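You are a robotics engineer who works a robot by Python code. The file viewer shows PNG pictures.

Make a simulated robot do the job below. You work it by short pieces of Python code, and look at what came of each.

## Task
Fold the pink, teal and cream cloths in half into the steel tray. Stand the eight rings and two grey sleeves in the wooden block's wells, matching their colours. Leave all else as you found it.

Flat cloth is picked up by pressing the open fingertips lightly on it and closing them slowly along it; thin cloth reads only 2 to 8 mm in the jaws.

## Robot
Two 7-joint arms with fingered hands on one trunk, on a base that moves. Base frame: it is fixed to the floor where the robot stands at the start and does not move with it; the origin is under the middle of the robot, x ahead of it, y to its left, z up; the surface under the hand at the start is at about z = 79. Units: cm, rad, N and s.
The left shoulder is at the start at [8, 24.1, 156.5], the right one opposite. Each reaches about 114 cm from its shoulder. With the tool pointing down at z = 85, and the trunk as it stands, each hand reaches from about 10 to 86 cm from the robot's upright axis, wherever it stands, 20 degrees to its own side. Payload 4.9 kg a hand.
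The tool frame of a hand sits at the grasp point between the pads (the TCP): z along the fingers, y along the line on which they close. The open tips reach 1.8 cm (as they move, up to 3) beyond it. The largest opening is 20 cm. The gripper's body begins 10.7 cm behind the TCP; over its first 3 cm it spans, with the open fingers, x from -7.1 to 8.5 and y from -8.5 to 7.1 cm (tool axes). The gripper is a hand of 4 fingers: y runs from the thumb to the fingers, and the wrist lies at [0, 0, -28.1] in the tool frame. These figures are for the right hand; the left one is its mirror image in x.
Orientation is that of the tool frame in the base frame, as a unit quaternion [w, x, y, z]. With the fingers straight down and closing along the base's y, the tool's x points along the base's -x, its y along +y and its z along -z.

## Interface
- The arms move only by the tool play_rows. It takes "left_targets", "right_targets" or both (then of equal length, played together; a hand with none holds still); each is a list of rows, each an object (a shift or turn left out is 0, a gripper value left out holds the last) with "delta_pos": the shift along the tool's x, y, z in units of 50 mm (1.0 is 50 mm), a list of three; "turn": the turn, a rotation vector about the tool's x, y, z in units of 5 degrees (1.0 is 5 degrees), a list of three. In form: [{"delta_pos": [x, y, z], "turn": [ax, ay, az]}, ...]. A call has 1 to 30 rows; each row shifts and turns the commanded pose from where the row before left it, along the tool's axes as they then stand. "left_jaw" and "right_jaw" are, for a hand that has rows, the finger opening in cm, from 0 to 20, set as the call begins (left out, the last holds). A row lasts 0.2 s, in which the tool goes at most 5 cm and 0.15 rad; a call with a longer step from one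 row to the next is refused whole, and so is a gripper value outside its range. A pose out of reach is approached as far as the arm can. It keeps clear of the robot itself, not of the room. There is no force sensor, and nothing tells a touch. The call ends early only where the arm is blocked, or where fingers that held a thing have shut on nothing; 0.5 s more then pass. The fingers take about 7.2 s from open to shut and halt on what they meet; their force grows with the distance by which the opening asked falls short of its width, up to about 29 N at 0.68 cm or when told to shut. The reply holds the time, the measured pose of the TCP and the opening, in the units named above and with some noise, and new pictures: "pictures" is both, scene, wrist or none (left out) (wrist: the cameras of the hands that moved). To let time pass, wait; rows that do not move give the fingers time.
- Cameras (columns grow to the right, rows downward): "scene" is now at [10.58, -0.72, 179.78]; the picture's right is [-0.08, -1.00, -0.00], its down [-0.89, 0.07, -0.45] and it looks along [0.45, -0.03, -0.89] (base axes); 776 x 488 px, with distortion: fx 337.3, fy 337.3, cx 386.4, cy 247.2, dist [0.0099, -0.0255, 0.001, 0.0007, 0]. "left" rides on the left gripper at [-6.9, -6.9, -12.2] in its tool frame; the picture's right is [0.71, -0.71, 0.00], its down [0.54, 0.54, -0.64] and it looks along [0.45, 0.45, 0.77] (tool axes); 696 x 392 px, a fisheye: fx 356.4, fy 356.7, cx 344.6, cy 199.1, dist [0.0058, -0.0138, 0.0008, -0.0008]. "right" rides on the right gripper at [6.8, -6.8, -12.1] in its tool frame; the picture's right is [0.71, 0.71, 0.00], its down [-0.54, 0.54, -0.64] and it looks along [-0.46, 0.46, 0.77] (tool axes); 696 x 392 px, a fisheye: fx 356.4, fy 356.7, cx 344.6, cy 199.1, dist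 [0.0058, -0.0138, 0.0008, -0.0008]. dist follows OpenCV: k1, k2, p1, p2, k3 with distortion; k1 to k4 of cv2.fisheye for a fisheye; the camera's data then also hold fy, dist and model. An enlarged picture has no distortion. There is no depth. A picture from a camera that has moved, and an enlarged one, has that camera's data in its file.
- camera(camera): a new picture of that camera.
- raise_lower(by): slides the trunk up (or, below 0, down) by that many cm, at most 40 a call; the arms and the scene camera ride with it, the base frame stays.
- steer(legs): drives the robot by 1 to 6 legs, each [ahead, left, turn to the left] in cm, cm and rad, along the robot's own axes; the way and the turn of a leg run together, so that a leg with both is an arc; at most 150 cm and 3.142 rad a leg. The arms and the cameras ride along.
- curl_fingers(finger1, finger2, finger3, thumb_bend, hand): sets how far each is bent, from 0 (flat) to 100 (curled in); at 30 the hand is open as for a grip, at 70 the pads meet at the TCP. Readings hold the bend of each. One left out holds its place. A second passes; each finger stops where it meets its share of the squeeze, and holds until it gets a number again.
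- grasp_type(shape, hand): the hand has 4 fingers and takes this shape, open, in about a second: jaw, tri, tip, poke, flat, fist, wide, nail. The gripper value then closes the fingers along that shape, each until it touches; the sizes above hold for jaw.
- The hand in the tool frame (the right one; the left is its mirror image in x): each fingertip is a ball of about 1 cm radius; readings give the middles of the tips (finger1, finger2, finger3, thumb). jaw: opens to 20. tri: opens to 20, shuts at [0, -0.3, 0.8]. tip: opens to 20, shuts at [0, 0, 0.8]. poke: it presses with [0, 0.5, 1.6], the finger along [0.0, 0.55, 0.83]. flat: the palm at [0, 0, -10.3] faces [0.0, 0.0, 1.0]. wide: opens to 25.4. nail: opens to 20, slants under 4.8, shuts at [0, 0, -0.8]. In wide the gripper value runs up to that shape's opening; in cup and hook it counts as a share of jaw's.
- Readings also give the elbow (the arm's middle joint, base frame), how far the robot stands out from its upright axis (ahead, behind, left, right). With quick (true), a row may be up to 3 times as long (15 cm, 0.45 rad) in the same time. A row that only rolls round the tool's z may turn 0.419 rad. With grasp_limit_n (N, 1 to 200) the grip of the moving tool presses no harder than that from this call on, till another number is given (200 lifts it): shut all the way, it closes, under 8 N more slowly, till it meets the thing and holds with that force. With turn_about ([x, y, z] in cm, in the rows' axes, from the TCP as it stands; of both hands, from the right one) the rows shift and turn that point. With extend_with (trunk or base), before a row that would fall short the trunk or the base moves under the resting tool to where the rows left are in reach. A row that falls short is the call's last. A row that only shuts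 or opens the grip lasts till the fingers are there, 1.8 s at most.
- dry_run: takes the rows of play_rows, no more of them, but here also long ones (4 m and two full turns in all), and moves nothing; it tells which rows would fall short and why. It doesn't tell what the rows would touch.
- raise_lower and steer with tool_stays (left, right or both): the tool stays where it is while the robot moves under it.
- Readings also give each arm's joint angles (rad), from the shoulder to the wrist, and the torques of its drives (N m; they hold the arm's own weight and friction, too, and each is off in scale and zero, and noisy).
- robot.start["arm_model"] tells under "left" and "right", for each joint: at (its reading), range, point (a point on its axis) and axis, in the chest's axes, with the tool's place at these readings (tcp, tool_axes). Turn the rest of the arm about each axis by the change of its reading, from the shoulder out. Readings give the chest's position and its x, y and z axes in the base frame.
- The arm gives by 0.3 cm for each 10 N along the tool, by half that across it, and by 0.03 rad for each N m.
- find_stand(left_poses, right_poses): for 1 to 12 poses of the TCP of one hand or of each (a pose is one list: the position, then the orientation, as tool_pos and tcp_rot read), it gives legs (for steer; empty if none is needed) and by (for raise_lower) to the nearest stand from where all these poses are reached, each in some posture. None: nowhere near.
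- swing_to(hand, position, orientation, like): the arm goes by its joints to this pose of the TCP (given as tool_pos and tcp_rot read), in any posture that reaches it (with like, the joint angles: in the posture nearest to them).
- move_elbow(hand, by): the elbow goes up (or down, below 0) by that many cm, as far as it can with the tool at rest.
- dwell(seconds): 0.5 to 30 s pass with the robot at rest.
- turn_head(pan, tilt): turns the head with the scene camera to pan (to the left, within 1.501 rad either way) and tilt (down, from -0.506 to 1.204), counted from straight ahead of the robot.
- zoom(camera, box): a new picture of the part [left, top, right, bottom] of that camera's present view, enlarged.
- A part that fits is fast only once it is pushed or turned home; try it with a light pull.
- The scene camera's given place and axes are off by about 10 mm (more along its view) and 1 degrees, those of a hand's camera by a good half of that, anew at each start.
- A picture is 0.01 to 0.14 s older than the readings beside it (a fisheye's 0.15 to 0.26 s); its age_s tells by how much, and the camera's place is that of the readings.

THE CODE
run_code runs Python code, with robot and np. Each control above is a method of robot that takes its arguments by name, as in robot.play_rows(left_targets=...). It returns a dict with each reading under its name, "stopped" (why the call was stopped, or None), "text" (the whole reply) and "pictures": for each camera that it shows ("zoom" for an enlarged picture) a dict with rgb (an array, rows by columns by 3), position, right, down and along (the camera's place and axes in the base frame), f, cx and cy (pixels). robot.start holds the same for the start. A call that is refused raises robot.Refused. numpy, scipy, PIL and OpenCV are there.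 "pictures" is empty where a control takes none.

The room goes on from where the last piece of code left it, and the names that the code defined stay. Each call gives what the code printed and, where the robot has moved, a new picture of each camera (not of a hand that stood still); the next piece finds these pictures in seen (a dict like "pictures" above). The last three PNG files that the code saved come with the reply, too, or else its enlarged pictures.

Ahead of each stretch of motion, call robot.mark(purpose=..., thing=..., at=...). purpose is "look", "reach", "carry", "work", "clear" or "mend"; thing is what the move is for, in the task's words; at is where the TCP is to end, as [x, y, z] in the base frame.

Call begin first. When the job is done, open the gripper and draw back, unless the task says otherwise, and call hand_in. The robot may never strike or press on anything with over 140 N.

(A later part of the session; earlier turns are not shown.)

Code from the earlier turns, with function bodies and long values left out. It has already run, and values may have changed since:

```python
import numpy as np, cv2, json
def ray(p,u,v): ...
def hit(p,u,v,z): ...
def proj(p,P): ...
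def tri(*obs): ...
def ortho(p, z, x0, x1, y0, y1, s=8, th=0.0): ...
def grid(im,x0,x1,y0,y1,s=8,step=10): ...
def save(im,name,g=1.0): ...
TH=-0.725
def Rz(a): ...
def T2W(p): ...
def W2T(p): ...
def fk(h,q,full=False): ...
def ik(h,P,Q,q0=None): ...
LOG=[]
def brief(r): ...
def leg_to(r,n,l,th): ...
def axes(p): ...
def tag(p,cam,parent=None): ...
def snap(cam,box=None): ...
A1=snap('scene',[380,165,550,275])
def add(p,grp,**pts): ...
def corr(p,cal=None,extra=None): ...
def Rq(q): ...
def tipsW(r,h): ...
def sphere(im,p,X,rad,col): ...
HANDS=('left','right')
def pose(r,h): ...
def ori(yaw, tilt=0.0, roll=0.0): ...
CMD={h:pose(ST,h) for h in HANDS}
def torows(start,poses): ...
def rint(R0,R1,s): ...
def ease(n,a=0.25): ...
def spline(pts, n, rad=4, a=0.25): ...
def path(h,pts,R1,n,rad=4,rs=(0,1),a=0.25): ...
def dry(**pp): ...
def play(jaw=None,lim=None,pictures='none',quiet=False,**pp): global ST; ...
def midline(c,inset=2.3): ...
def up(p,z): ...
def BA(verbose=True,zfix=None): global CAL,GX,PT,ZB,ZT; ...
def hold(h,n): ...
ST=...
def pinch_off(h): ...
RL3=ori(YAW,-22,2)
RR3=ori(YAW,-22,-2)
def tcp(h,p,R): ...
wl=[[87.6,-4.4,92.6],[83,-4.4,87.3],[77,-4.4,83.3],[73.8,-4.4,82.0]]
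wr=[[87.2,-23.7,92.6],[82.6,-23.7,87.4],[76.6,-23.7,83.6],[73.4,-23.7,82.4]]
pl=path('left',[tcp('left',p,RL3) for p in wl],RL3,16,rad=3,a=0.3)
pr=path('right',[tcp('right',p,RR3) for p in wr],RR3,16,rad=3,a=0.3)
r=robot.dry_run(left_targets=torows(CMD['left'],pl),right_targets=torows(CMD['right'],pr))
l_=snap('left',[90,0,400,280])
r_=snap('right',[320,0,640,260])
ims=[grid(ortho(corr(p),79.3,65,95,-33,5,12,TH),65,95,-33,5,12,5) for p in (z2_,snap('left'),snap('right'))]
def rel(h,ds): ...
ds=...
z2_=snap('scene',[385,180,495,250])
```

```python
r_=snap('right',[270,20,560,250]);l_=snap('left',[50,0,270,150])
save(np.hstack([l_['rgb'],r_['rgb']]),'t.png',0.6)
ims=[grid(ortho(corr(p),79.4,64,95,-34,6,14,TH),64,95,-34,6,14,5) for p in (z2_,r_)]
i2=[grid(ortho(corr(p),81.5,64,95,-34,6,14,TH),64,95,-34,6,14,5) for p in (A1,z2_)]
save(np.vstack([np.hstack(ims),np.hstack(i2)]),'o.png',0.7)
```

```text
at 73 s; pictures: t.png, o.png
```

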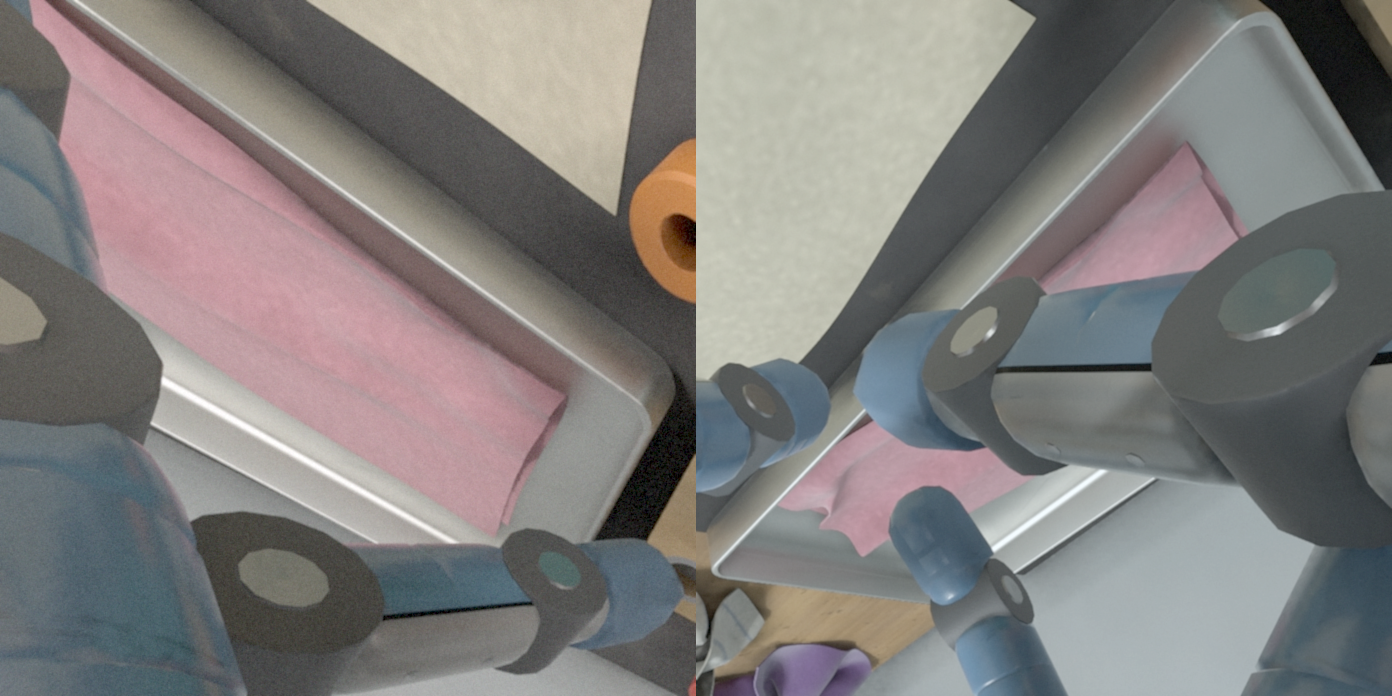

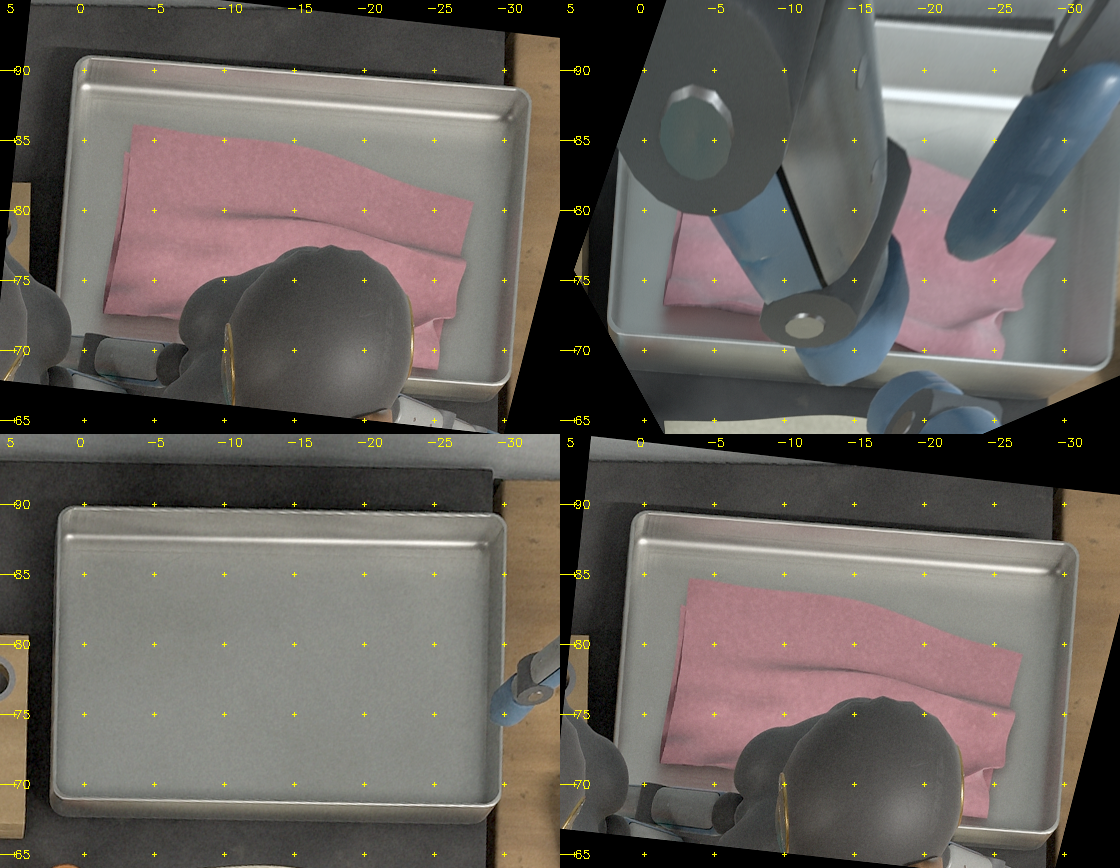

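```python
gL,gR=midline('t',3.0);print(gL,gR)
YAW=-102.5
RL=ori(YAW,0,0.7);RR=ori(YAW,0,-0.7)
pl=path('left',[up(gL,91),up(gL,82.3)],RL,16,rad=4.5,rs=(0,0.7),a=0.3);pr=path('right',[up(gR,90.6),up(gR,82.3)],RR,16,rad=4.5,rs=(0,0.7),a=0.3)
for (a_,Ra),(b_,Rb) in zip(pl[::2],pr[::2]): print(a_.round(1),b_.round(1))
r=robot.dry_run(left_targets=torows(CMD['left'],pl),right_targets=torows(CMD['right'],pr));print(r['text'][:100])
if r['text'].startswith('every row'):
    robot.mark(purpose='reach',thing='teal cloth',at=T2W(up(gL,80.85)).tolist())
    play(left=pl,right=pr,jaw=9)
    z2_=snap('scene',[385,180,495,250]);save(z2_['rgb'],'z.png',0.7)
    zt=snap('scene',[295,240,435,360])
    ims=[grid(ortho(corr(p),ZT,34,70,-3,35,12,TH),34,70,-3,35,12,5) for p in (zt,snap('left'),snap('right'))]
    save(np.hstack(ims),'o.png',0.7)
```

```text
[51.88716553 25.81239414 79.15260272] [51.25861169  6.87813072 79.15564072]
[61.7  9.6 91.9] [60.4 -9.5 91.2]
[60.4 11.6 91.7] [59.2 -7.4 91.1]
[58.4 15.  91.6] [57.4 -4.  91. ]
[56.2 18.7 91.4] [55.3 -0.4 90.9]
[54.  22.3 91.2] [53.3  3.2 90.7]
[52.2 25.3 89.1] [51.6  6.3 88.9]
[51.9 25.8 85.2] [51.3  6.9 85.2]
[51.9 25.8 82.8] [51.3  6.9 82.8]
every row is in reach
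left fingertips at the last pose, as now bent (base frame): [[44.0, -23.5, 83.
left t 76.9 [51.81 25.81 82.28] err [-0.08 -0.01 -0.02] [ 0.005 -0.    -0.004] open 9.03 tq [-1.38, 8.42, -0.21, 8.72, -0.31, -0.12, 0.09]
right t 76.9 [51.16  6.87 82.33] err [-0.09 -0.01  0.03] [0.002 0.001 0.001] open 9.03 tq [0.07, 12.65, -0.12, 12.24, 0.22, 0.06, 0.03]
at 77 s; pictures: scene, right, left, z.png, o.png
```

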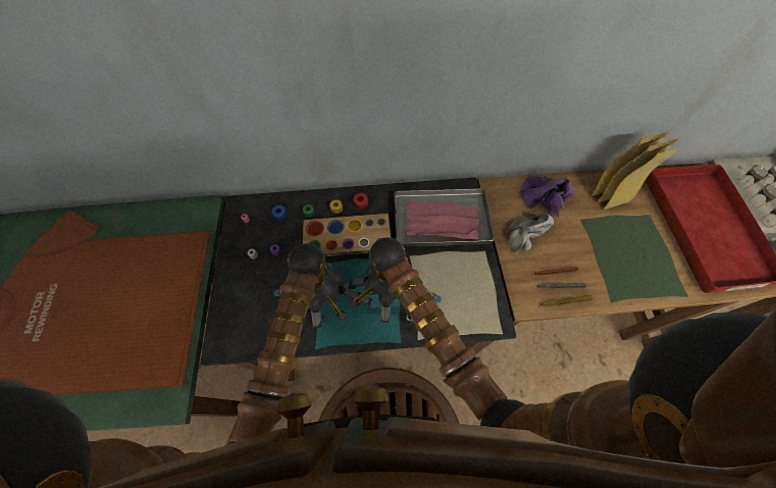

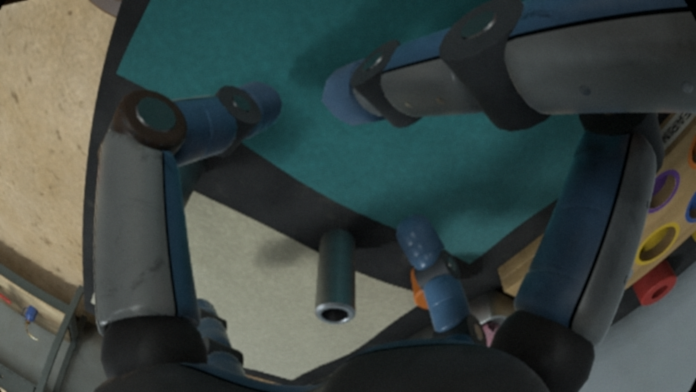

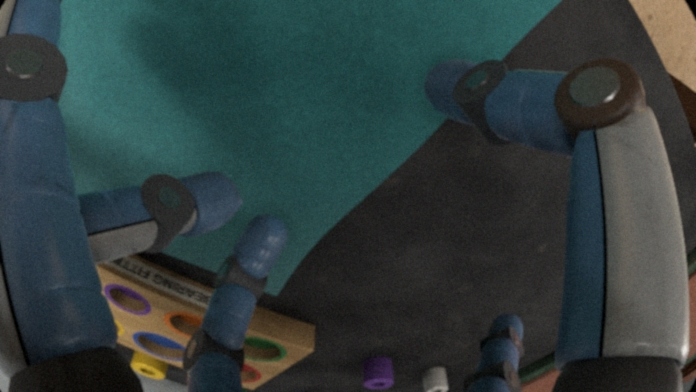

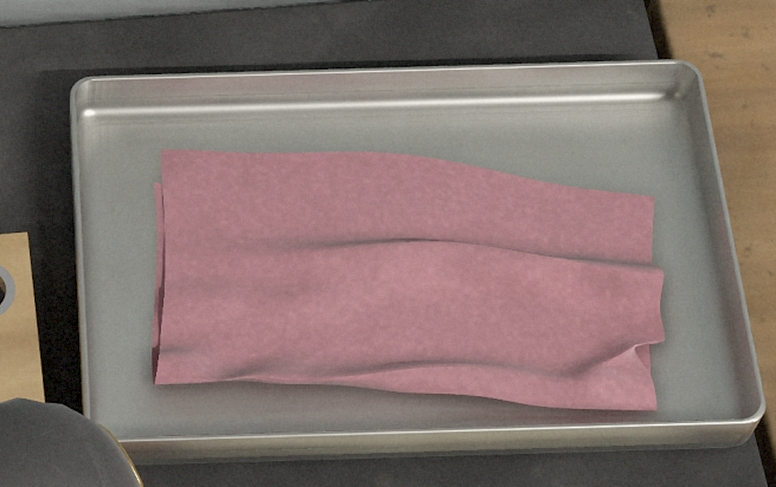

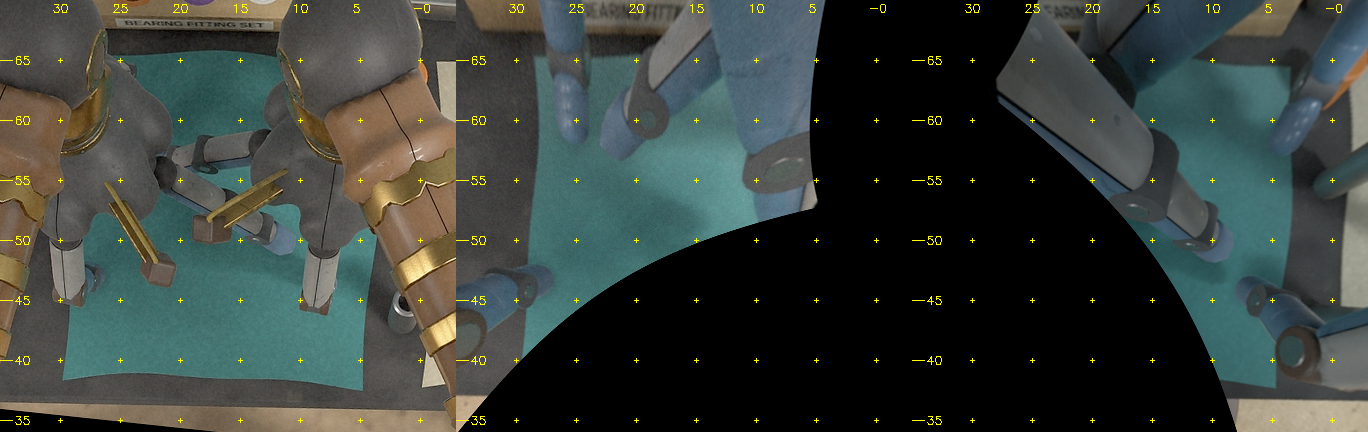

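```python
play(left=path('left',[up(gL,80.82)],RL,4,a=0.45),right=path('right',[up(gR,80.82)],RR,4,a=0.45))
for h in HANDS: print(ST[h+'_fingertips'],tipsW(ST,h)[:,2].round(2))
def look_cloth(l0,l1,box):
    zt=snap('scene',box)
    ims=[grid(ortho(corr(p),ZT,34,70,l0,l1,12,TH),34,70,l0,l1,12,5) for p in (zt,snap('left'),snap('right'))]
    save(np.hstack(ims),'o.png',0.7)
ez=[pose(ST,h)[0][2]-CMD[h][0][2] for h in HANDS]
if min(ez)>0.05:
    robot.mark(purpose='work',thing='teal cloth',at=T2W(up(gL,80.85)).tolist())
    play(left=hold('left',3),right=hold('right',3),jaw=5,lim=7)
    for h in HANDS: print(ST[h+'_fingertips'],ST[h+'_bend'])
    look_cloth(-3,35,[295,240,435,360])
```

```text
left t 78.0 [51.75 25.86 80.92] err [-0.14  0.05  0.1 ] [ 0.005 -0.    -0.006] open 9.07 tq [-1.91, 7.68, 0.2, 8.06, 0.08, 0.07, 0.09]
right t 78.0 [51.22  6.9  80.95] err [-0.03  0.03  0.13] [ 0.001 -0.001  0.001] open 9.03 tq [-0.39, 11.35, -0.18, 10.46, 0.0, -0.18, 0.1]
[[-14.64, -0.11, -1.29], [0.0, 5.52, 0.79], [14.6, 0.02, -1.32], [-0.04, -5.49, 0.73]] [81.96 80.13 82.49 80.19]
[[14.59, 0.06, -1.25], [0.03, 5.45, 0.78], [-14.35, 0.01, -1.15], [-0.04, -5.48, 0.82]] [82.04 80.17 82.25 80.13]
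STOPPED stopped in row 1 (right hand): the held thing left the tool; the commanded pose is now the measured one clock: 80.0
left_tool_pos: [55.85, -14.99, 80.83]
left_tcp_rot: [-0.003, 0.952, 0.307, 0.008]
left_opening: 4.7
left_shape: tip
left_bend: [10.0, 65.0, 10.0, 61.0]
left_fingertips: [[-13.81, -0.01, -0.73], [0.0, 2.5, 0.46], [13.79, -0.01, -0.73], [0.06, -2.89, 0.58]]
left_joint angles: [-0.286, -0.195, 0.002, 1.799, -0.017, -1.602, 0.07]
left_joint torques: [-1.22, 8.15, 0.44, 8.76, -0.28, -0.04, 0.03]
left_elbow: [33.6, 20.1, 111.8]
right_tool_pos: [42.89, -28.8, 80.92]
right_tcp_rot: [0.001, 0.951, 0.309, -0.005]
right_opening: 4.85
right_shape: tip
right_bend: [0.0, 61.0, 0.0, 60.0]
right_fingertips: [[14.59, 0.06, -1.25], [0.0, 3.26, 0.68], [-14.13, 0.01, -0.85], [-0.05, -3.35, 0.82]]
right_joint angles: [-0.115, -0.127, -0.349, 1.73, -0.052, -1.616, 0.667]
right_joint torques: [-0.17, 12.59, -0.06, 11.85, 0.24, -0.01, 0.09]
right_elbow: [3.1, -17.5, 111.6]
left joints allow a turn about the tool's z of: [3.142, -2.967]
right joints allow a turn about the tool's z of: [2.443, -3.665]
trunk travel left (down, up): [-58.2, 25.8]
robot x, y, heading: [14.11, 3.74, -0.738]
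stands out: [52.0, 30.0, 34.0, 33.0]
chest position: [14.18, 3.43, 156.45]
chest axes: [[0.7425, -0.6698, -0.0019], [0.6698, 0.7425, -0.0003], [0.0016, -0.001, 1.0]]
head pan, tilt: [-0.077, 1.103]
stopped in row 1 (right hand): the held thing left the tool; the commanded pose is now the measured one
left t 80.0 [51.74 25.82 80.83] err [-0.14  0.    0.01] [ 0.005 -0.    -0.004] open 4.7 tq [-1.22, 8.15, 0.44, 8.76, -0.28, -0.04, 0.03]
right t 80.0 [51.2   6.89 80.92] err [-0.06  0.01  0.1 ] [0.002 0.001 0.001] open 4.85 tq [-0.17, 12.59, -0.06, 11.85, 0.24, -0.01, 0.09]
[[-13.81, -0.01, -0.73], [0.0, 2.5, 0.46], [13.79, -0.01, -0.73], [0.06, -2.89, 0.58]] [10.0, 65.0, 10.0, 61.0]
[[14.59, 0.06, -1.25], [0.0, 3.26, 0.68], [-14.13, 0.01, -0.85], [-0.05, -3.35, 0.82]] [0.0, 61.0, 0.0, 60.0]
at 81 s; pictures: scene, right, left, o.png
```

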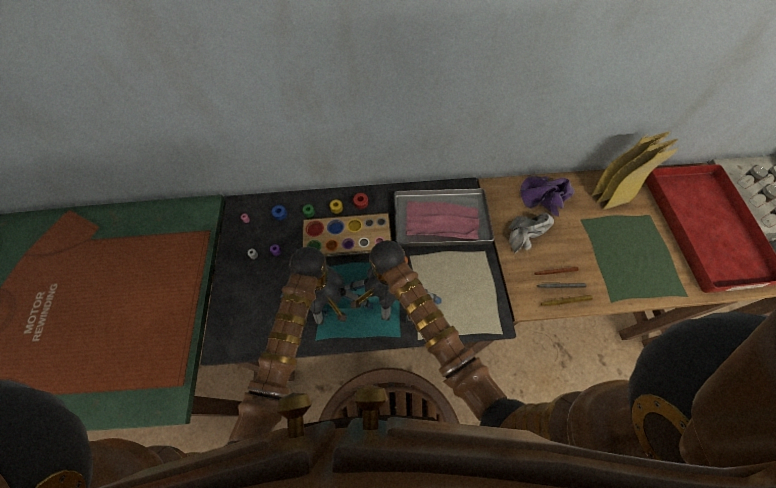

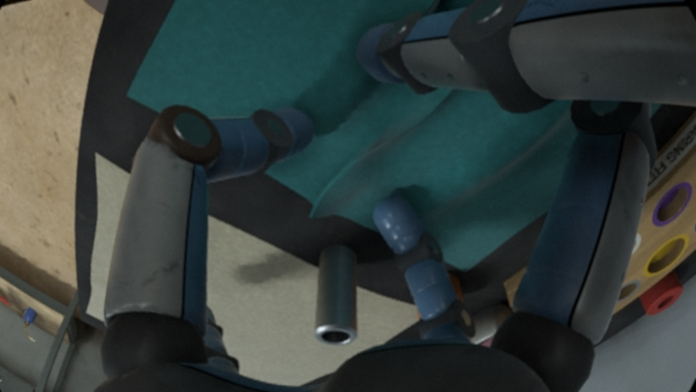

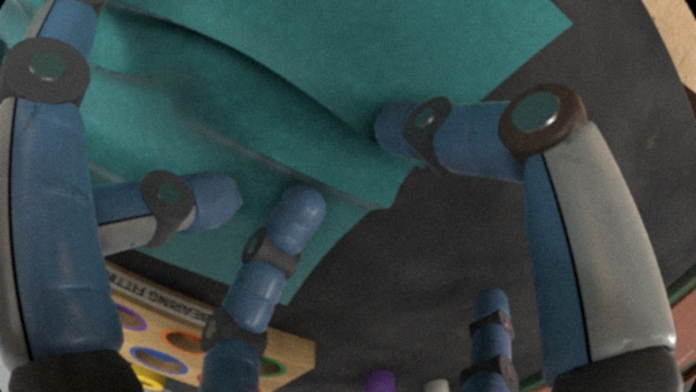

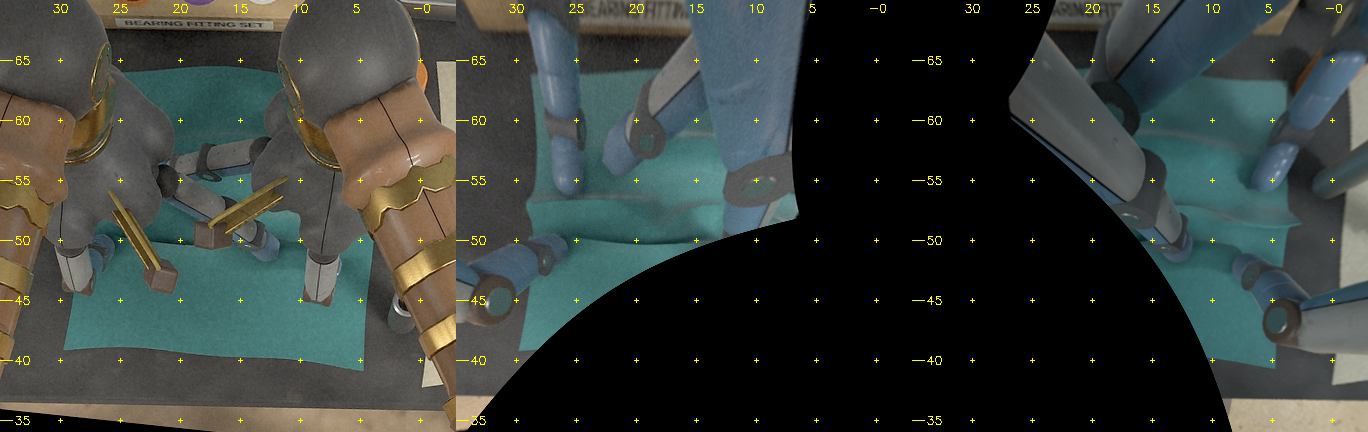

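```python
save(np.hstack([snap('left',[220,50,480,310])['rgb'],snap('right',[220,50,480,310])['rgb']]),'t.png',0.55)
```

```text
at 81 s; pictures: t.png
```

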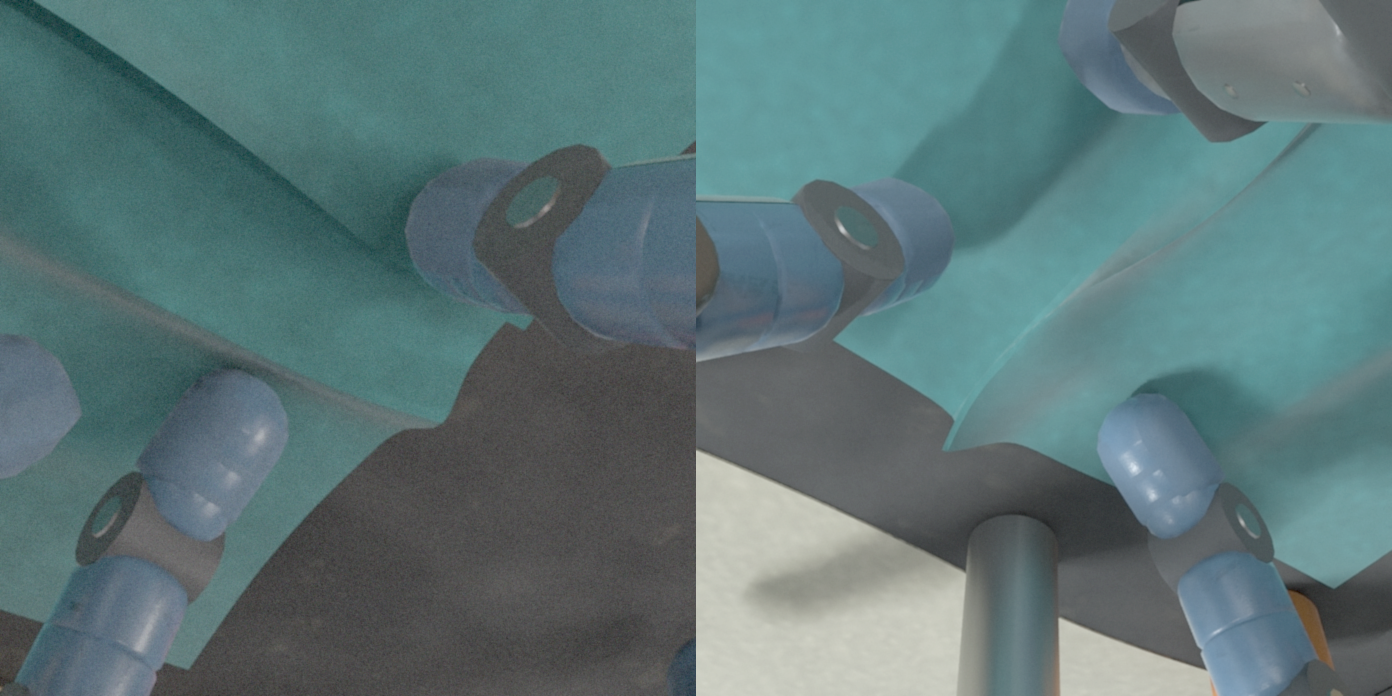

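```python
for h in HANDS: CMD[h]=pose(LOG[-1],h)
robot.mark(purpose='mend',thing='teal cloth',at=T2W(up(gL,80.85)).tolist())
play(left=[(up(gL,80.82),RL)]*2,jaw=9.0,lim=3)
for h in HANDS: print(ST[h+'_fingertips'],ST[h+'_bend'])
look_cloth(-3,35,[295,240,435,360])
```

```text
left t 81.8 [51.86 25.84 80.89] err [-0.03  0.03  0.07] [ 0.005 -0.    -0.004] open 9.47 tq [-1.65, 7.54, 0.2, 9.16, -0.23, 0.03, 0.05]
[[-14.57, 0.02, -1.34], [0.02, 5.45, 0.83], [14.29, 0.04, -1.04], [0.05, -5.82, 0.85]] [0.0, 52.0, 0.0, 50.0]
[[14.59, 0.06, -1.25], [-0.02, 3.41, 0.81], [-14.58, -0.01, -1.35], [-0.05, -3.35, 0.82]] [0.0, 60.0, 0.0, 60.0]
at 82 s; pictures: scene, left, o.png
```

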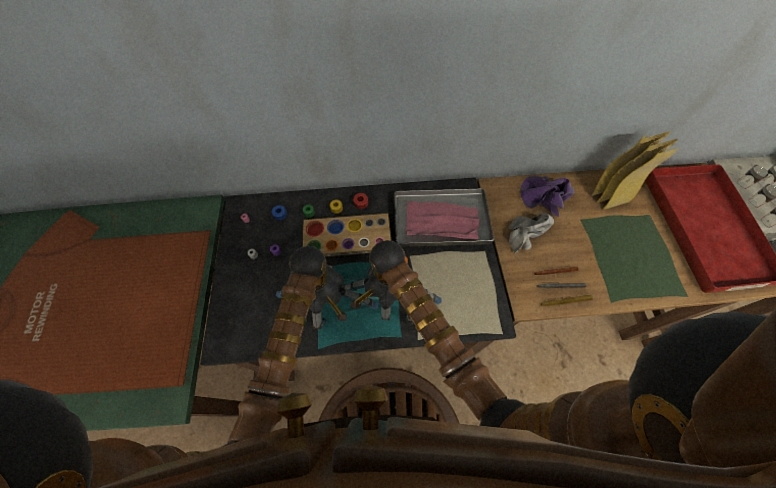

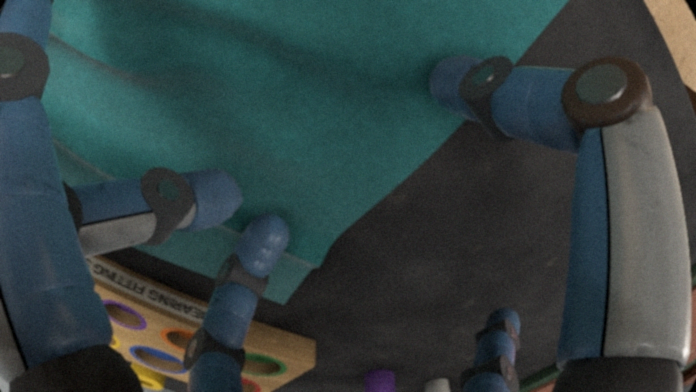

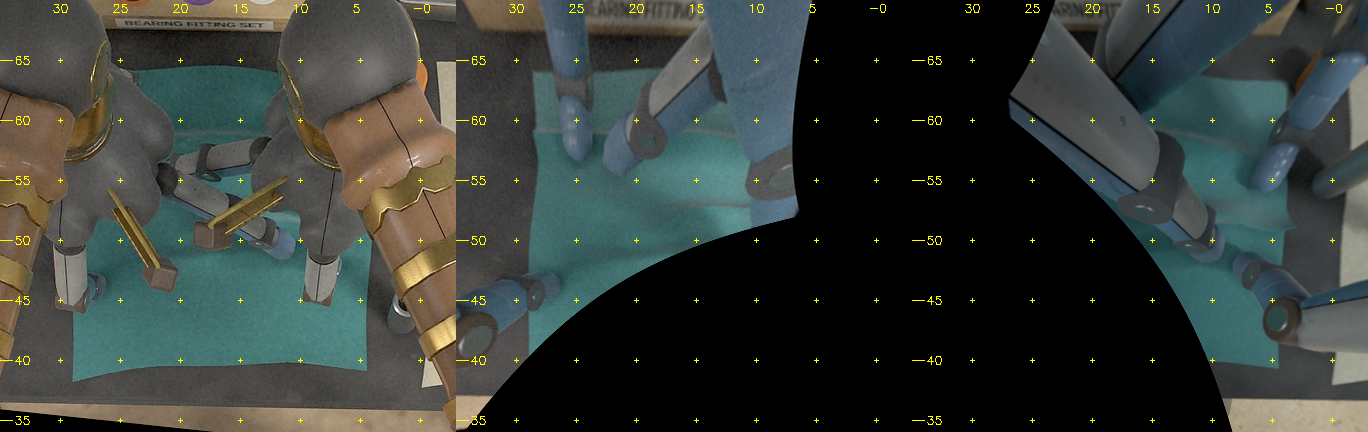

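```python
robot.mark(purpose='work',thing='teal cloth',at=T2W(up(gL,80.85)).tolist())
play(left=hold('left',3),jaw=5.0,lim=3)
for h in HANDS: print(ST[h+'_fingertips'],ST[h+'_bend'])
look_cloth(-3,35,[295,240,435,360])
save(np.hstack([snap('left',[220,50,480,310])['rgb'],snap('right',[220,50,480,310])['rgb']]),'t.png',0.55)
```

```text
left t 83.0 [51.88 25.83 80.97] err [-0.01  0.02  0.15] [ 0.005 -0.    -0.004] open 7.22 tq [-1.48, 7.23, 1.09, 7.93, -0.18, -0.09, 0.0]
[[-14.42, 0.01, -1.06], [0.0, 4.54, 0.79], [14.06, 0.01, -0.84], [0.07, -4.81, 0.92]] [0.0, 56.0, 0.0, 55.0]
[[14.59, 0.06, -1.25], [0.04, 3.48, 0.79], [-14.58, -0.01, -1.35], [0.03, -3.5, 0.76]] [0.0, 60.0, 0.0, 60.0]
at 83 s; pictures: scene, left, o.png, t.png
```

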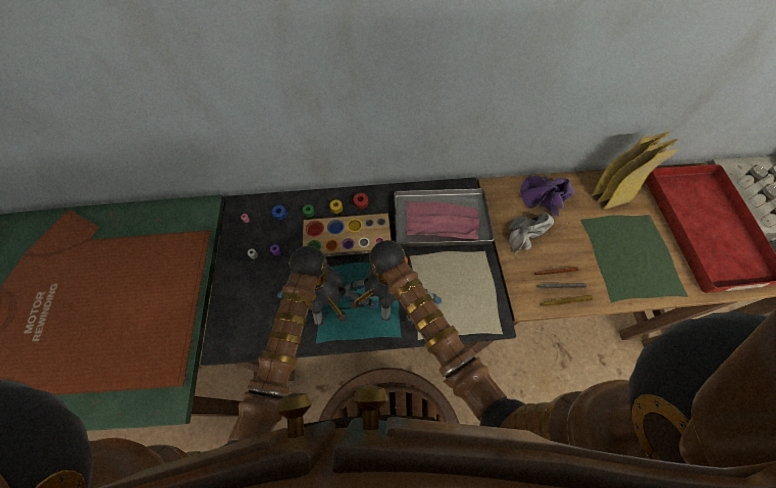

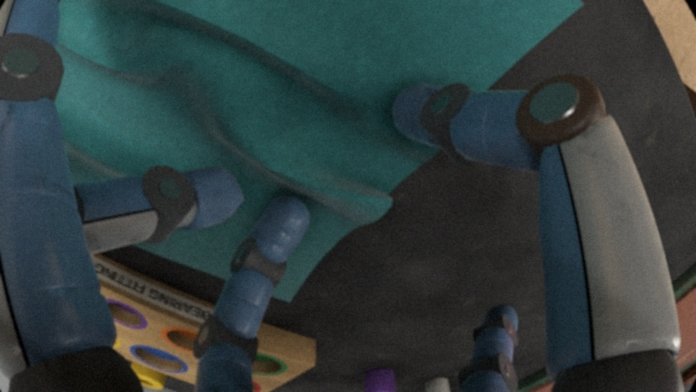

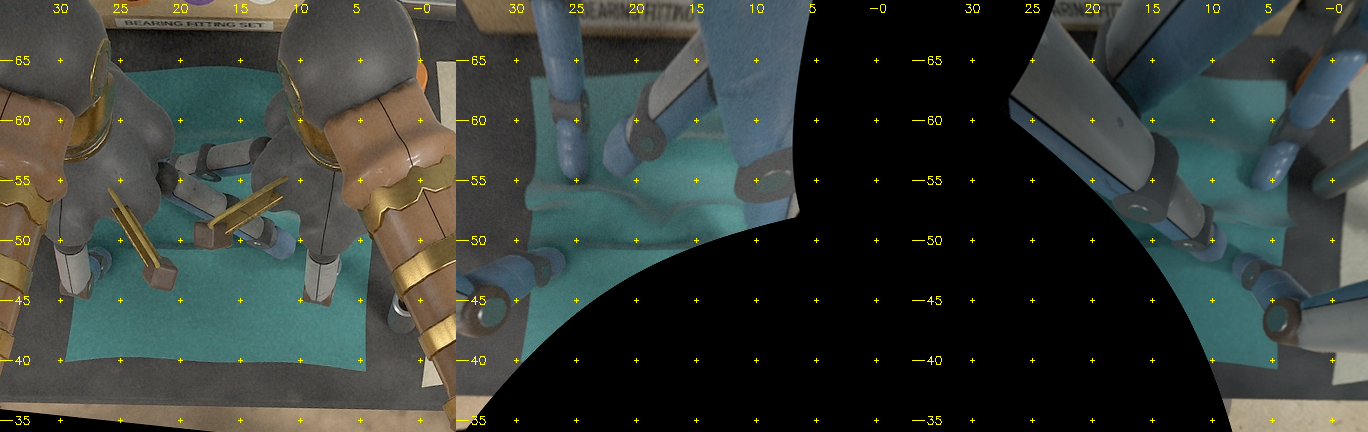

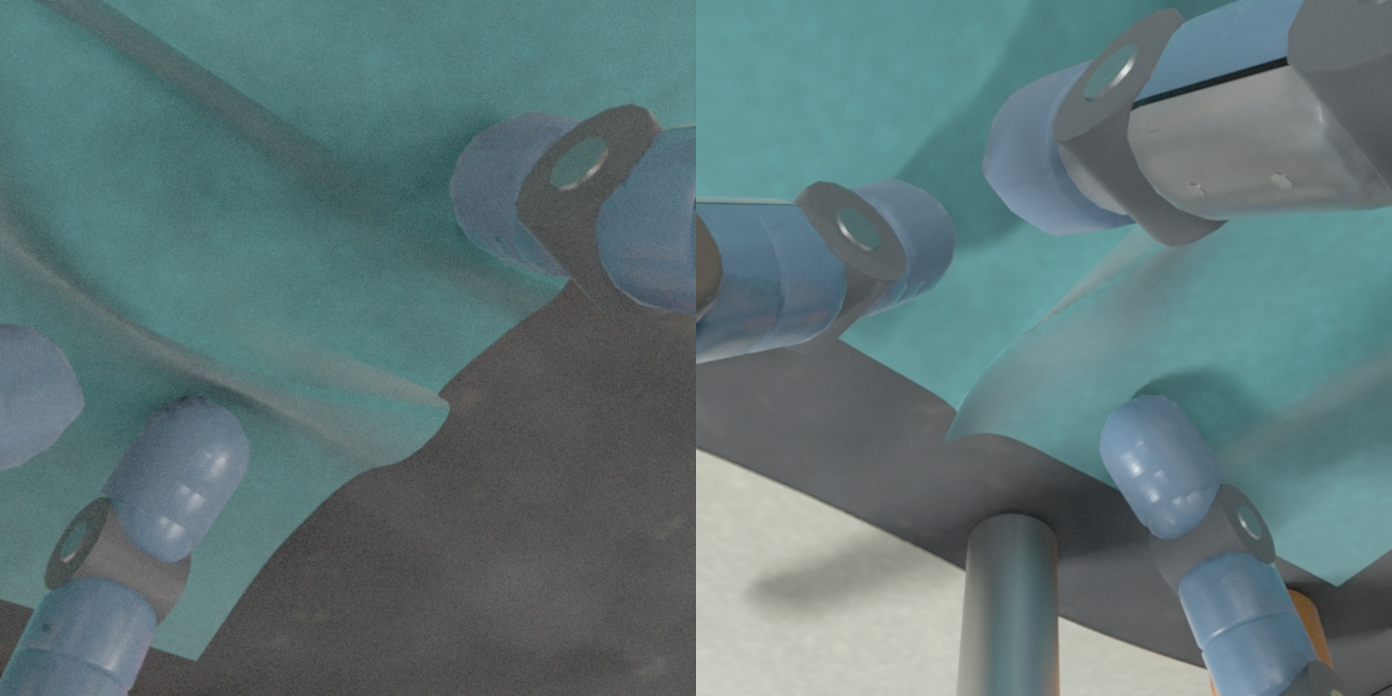

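```python
play(left=hold('left',12),right=[(up(gR,80.83),RR)]*12,jaw=1.6,lim=3)
for h in HANDS: print(ST[h+'_fingertips'],ST[h+'_bend'])
look_cloth(-3,35,[295,240,435,360])
save(np.hstack([snap('left',[220,50,480,310])['rgb'],snap('right',[220,50,480,310])['rgb']]),'t.png',0.55)
```

```text
left t 86.0 [51.86 25.85 80.86] err [-0.03  0.04  0.04] [ 0.005 -0.    -0.004] open 5.22 tq [-1.28, 8.44, 0.38, 8.95, -0.23, -0.09, 0.05]
right t 86.0 [51.18  6.92 80.86] err [-0.08  0.04  0.03] [0.002 0.003 0.001] open 2.04 tq [0.6, 13.21, 0.31, 11.33, -0.43, 0.54, 0.11]
[[-13.08, 0.01, -0.22], [0.01, 3.12, 0.6], [13.18, 0.02, -0.21], [-0.04, -3.34, 0.73]] [15.0, 62.0, 15.0, 59.0]
[[13.26, -0.01, -0.15], [0.01, 1.7, 0.55], [-13.08, 0.0, -0.13], [0.02, -1.68, 0.72]] [15.0, 68.0, 16.0, 66.0]
at 86 s; pictures: scene, right, o.png, t.png
```

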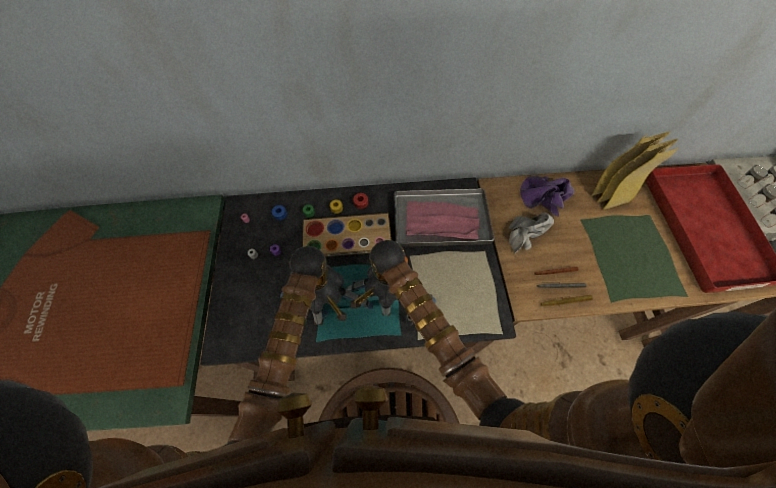

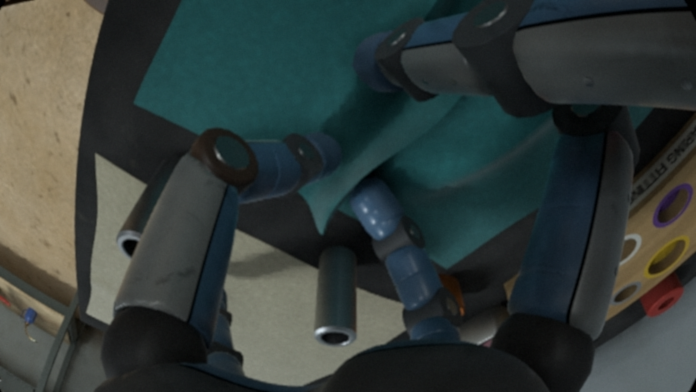

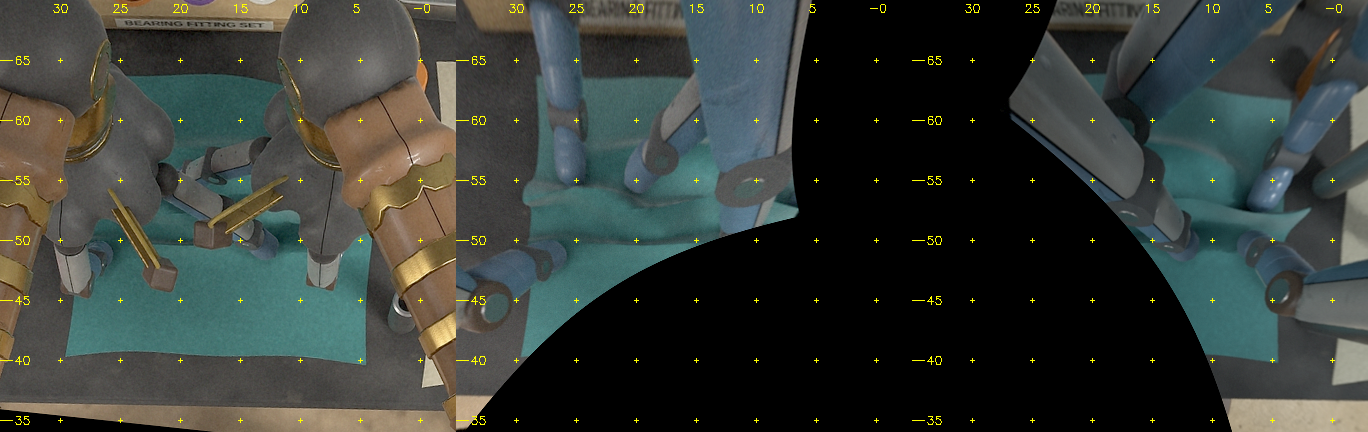

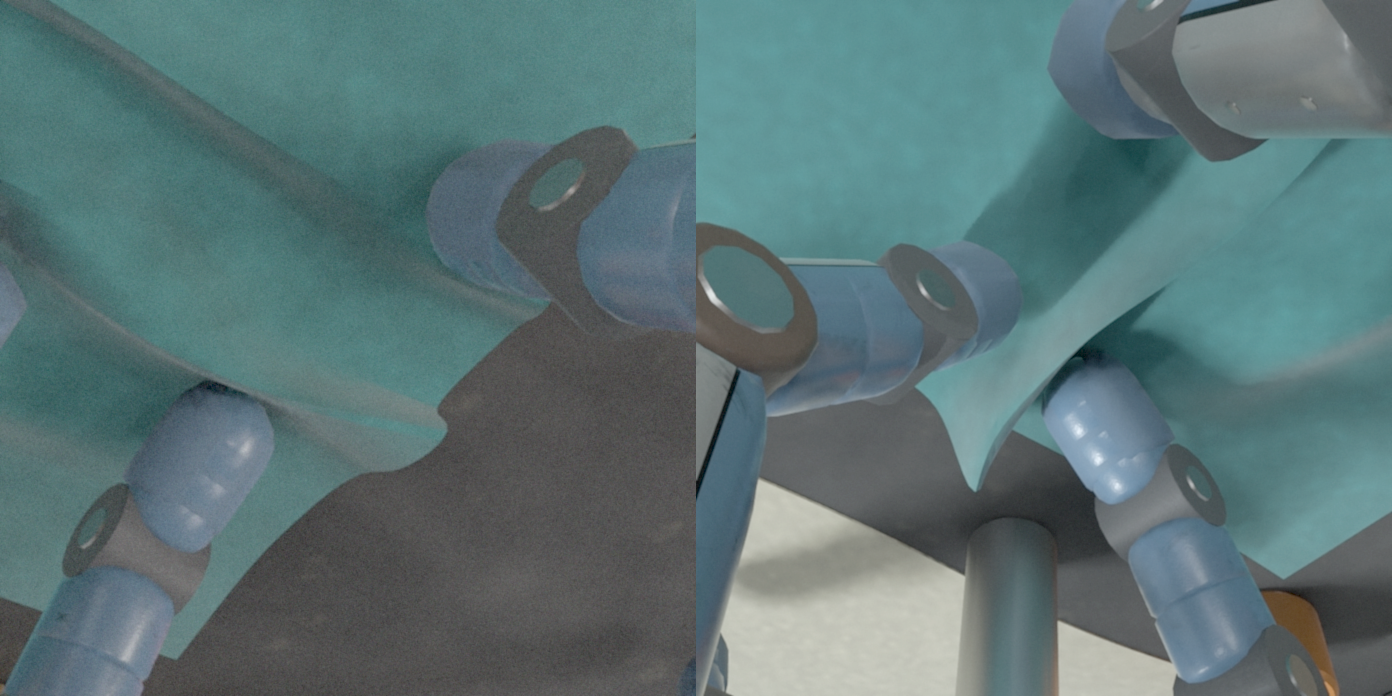

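```python
play(left=hold('left',8),jaw=1.3,lim=4.5)
for h in HANDS: print(ST[h+'_opening'],ST[h+'_fingertips'],ST[h+'_bend'])
save(np.hstack([snap('left',[220,50,480,310])['rgb'],snap('right',[220,50,480,310])['rgb']]),'t.png',0.55)
```

```text
left t 87.8 [51.85 25.84 80.86] err [-0.04  0.03  0.04] [ 0.005 -0.    -0.004] open 4.62 tq [-1.23, 8.28, 0.17, 8.78, -0.27, -0.02, 0.02]
4.62 [[-12.31, 0.11, 0.23], [0.07, 2.7, 0.48], [12.39, 0.02, 0.19], [0.01, -3.05, 0.59]] [20.0, 65.0, 21.0, 61.0]
2.04 [[13.26, -0.01, -0.15], [0.01, 1.7, 0.55], [-13.08, 0.0, -0.13], [0.02, -1.68, 0.72]] [15.0, 68.0, 16.0, 66.0]
at 88 s; pictures: scene, left, t.png
```

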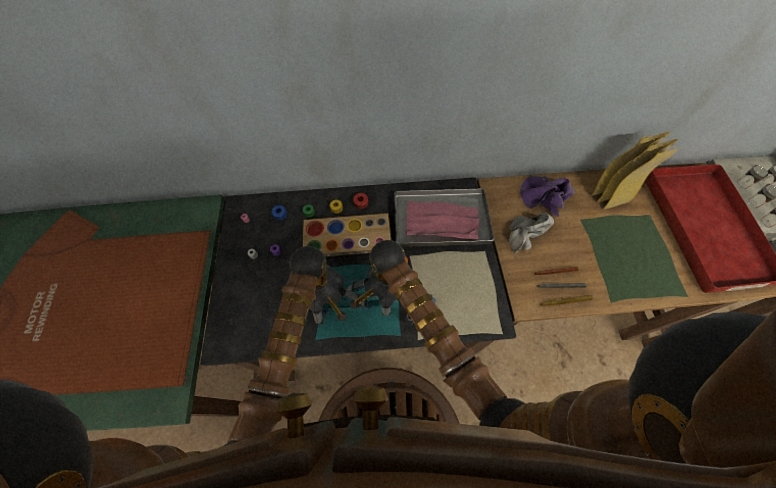

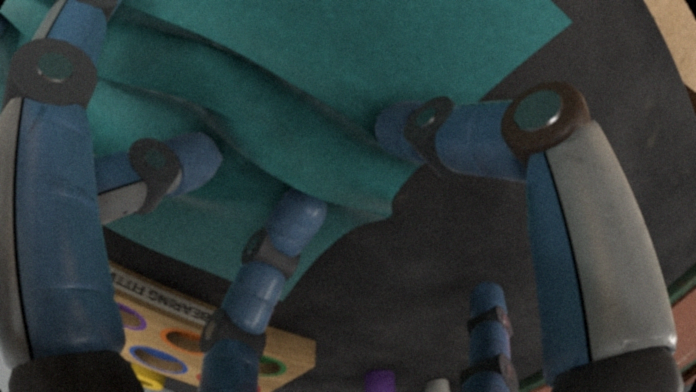

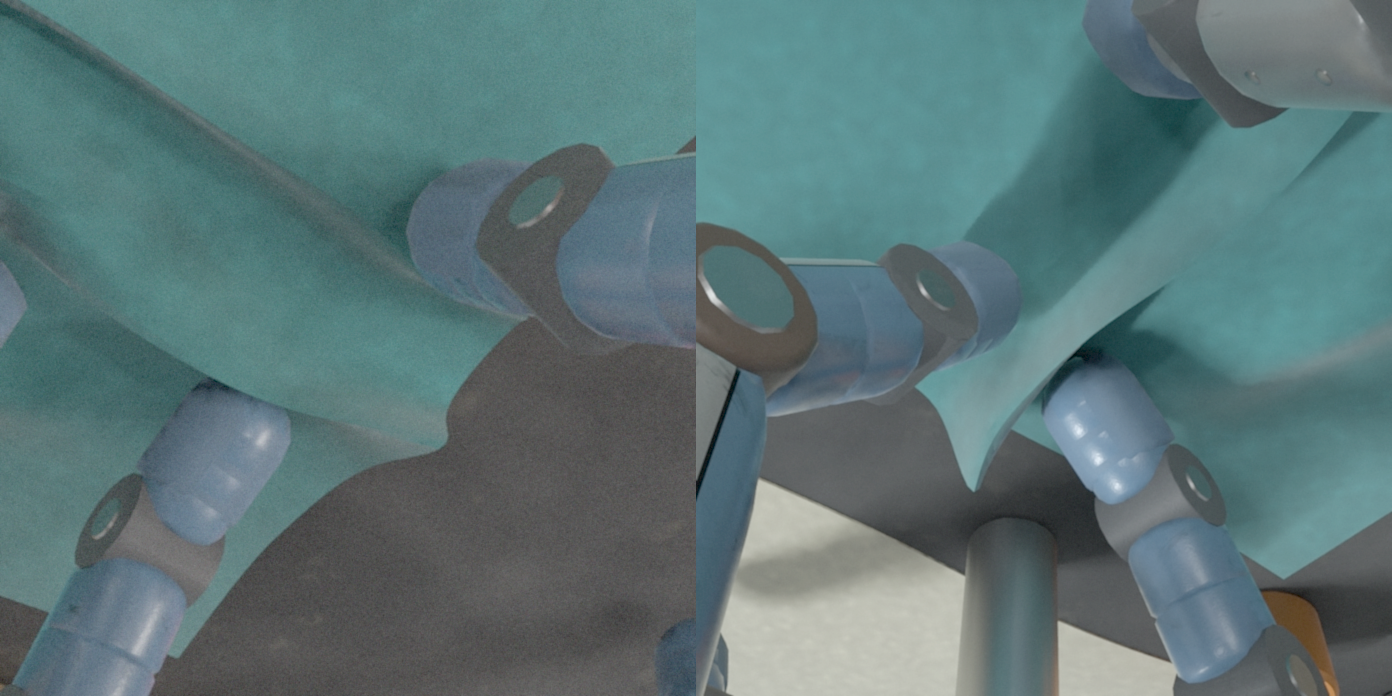

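```python
ST=robot.curl_fingers(hand='left',finger1=0,finger3=0,finger2=67,thumb_bend=67)
print(ST['stopped'],ST['clock'],ST['left_shape'],pose(ST,'left')[0].round(2))
for h in HANDS: print(ST[h+'_opening'],ST[h+'_fingertips'],ST[h+'_bend'])
save(np.hstack([snap('left',[220,50,480,310])['rgb'],snap('right',[220,50,480,310])['rgb']]),'t.png',0.55)
```

```text
None 89.1 fingers [51.85 25.84 80.88]
11.4 [[-12.59, -0.07, 0.01], [-0.02, 2.07, 0.58], [12.68, 0.06, -0.08], [0.05, -2.34, 0.7]] [19.0, 67.0, 18.0, 63.0]
2.04 [[13.26, -0.01, -0.15], [0.01, 1.7, 0.55], [-13.08, 0.0, -0.13], [0.02, -1.68, 0.72]] [15.0, 68.0, 16.0, 66.0]
at 90 s; pictures: scene, left, t.png
```

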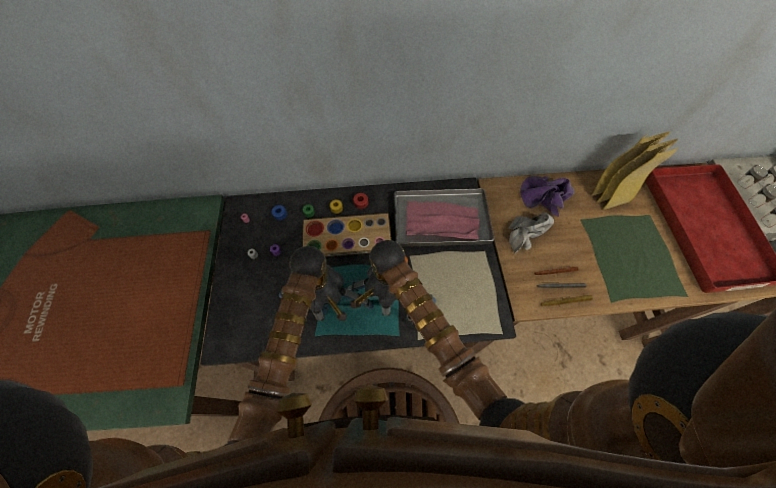

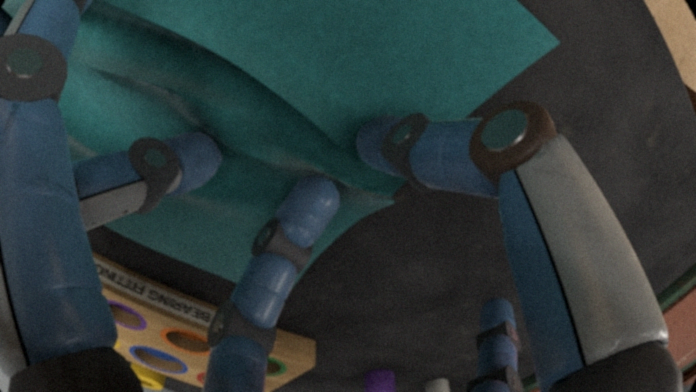

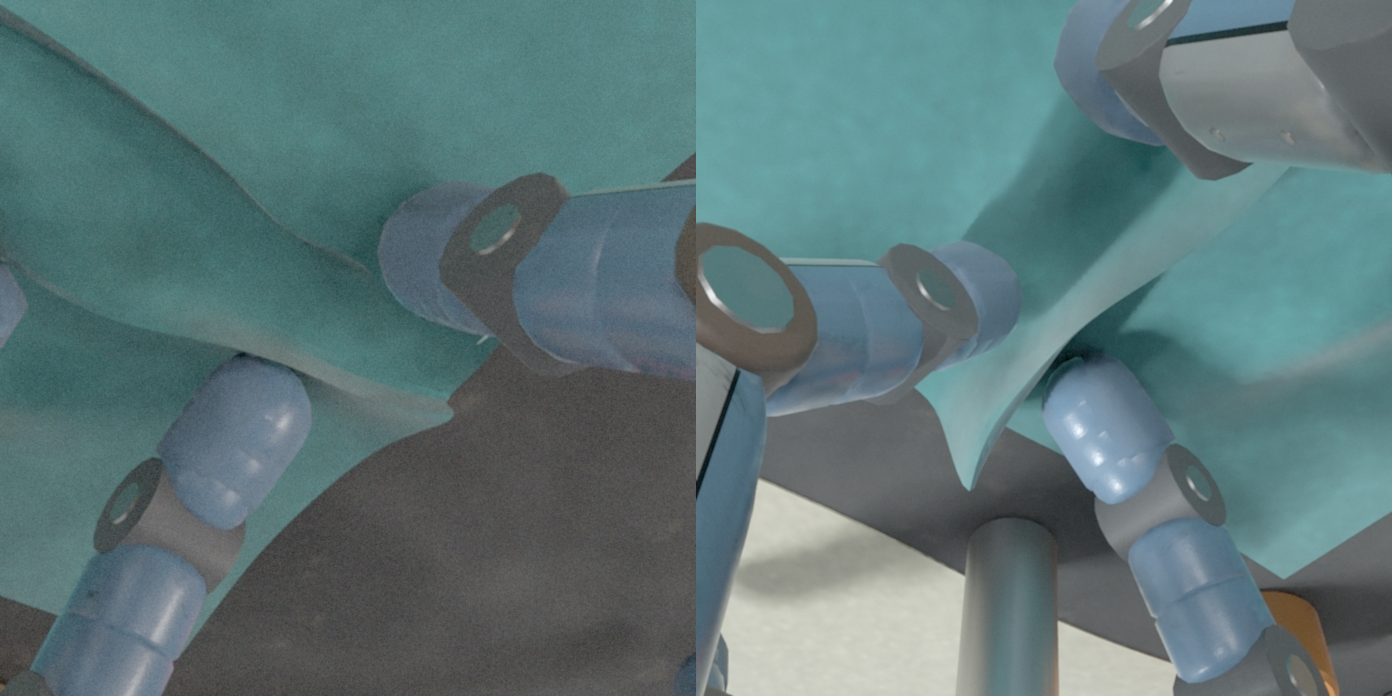

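```python
play(left=hold('left',4),right=[(up(gR,80.95),RR)]*4,jaw={'left':None,'right':0},lim=8)
for h in HANDS: print(ST[h+'_opening'],ST[h+'_fingertips'],ST[h+'_bend'])
ST=robot.curl_fingers(hand='left',finger2=75,thumb_bend=75)
print(ST['stopped'],ST['clock'],ST['left_shape'],pose(ST,'left')[0].round(2))
for h in HANDS: print(ST[h+'_opening'],ST[h+'_fingertips'],ST[h+'_bend'])
save(np.hstack([snap('left',[220,50,480,310])['rgb'],snap('right',[220,50,480,310])['rgb']]),'t.png',0.55)
```

```text
left t 91.8 [51.89 25.84 80.9 ] err [-0.    0.02  0.08] [ 0.005 -0.    -0.004] open 12.54 tq [-1.65, 6.76, 0.17, 9.13, -0.18, -0.27, 0.12]
right t 91.8 [51.26  6.9  80.87] err [ 0.    0.02 -0.08] [0.002 0.001 0.001] open 1.55 tq [-0.01, 13.18, -0.2, 12.17, 0.16, -0.04, 0.0]
12.54 [[-13.8, -0.01, -0.92], [-0.06, 1.7, 0.83], [14.0, 0.0, -0.98], [-0.02, -1.66, 0.75]] [10.0, 67.0, 0.0, 67.0]
1.55 [[11.62, 0.01, 0.59], [-0.01, 0.91, 0.3], [-11.55, -0.04, 0.59], [-0.03, -1.09, 0.51]] [26.0, 72.0, 26.0, 67.0]
None 93.1 fingers [51.87 25.84 80.87]
12.51 [[-13.8, -0.01, -0.92], [0.01, 0.62, 0.2], [14.0, 0.0, -0.98], [-0.01, -1.14, 0.66]] [10.0, 72.0, 0.0, 69.0]
1.48 [[11.57, 0.0, 0.62], [-0.01, 0.91, 0.3], [-11.55, -0.04, 0.59], [-0.03, -1.09, 0.51]] [26.0, 72.0, 26.0, 67.0]
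at 94 s; pictures: scene, right, left, t.png
```

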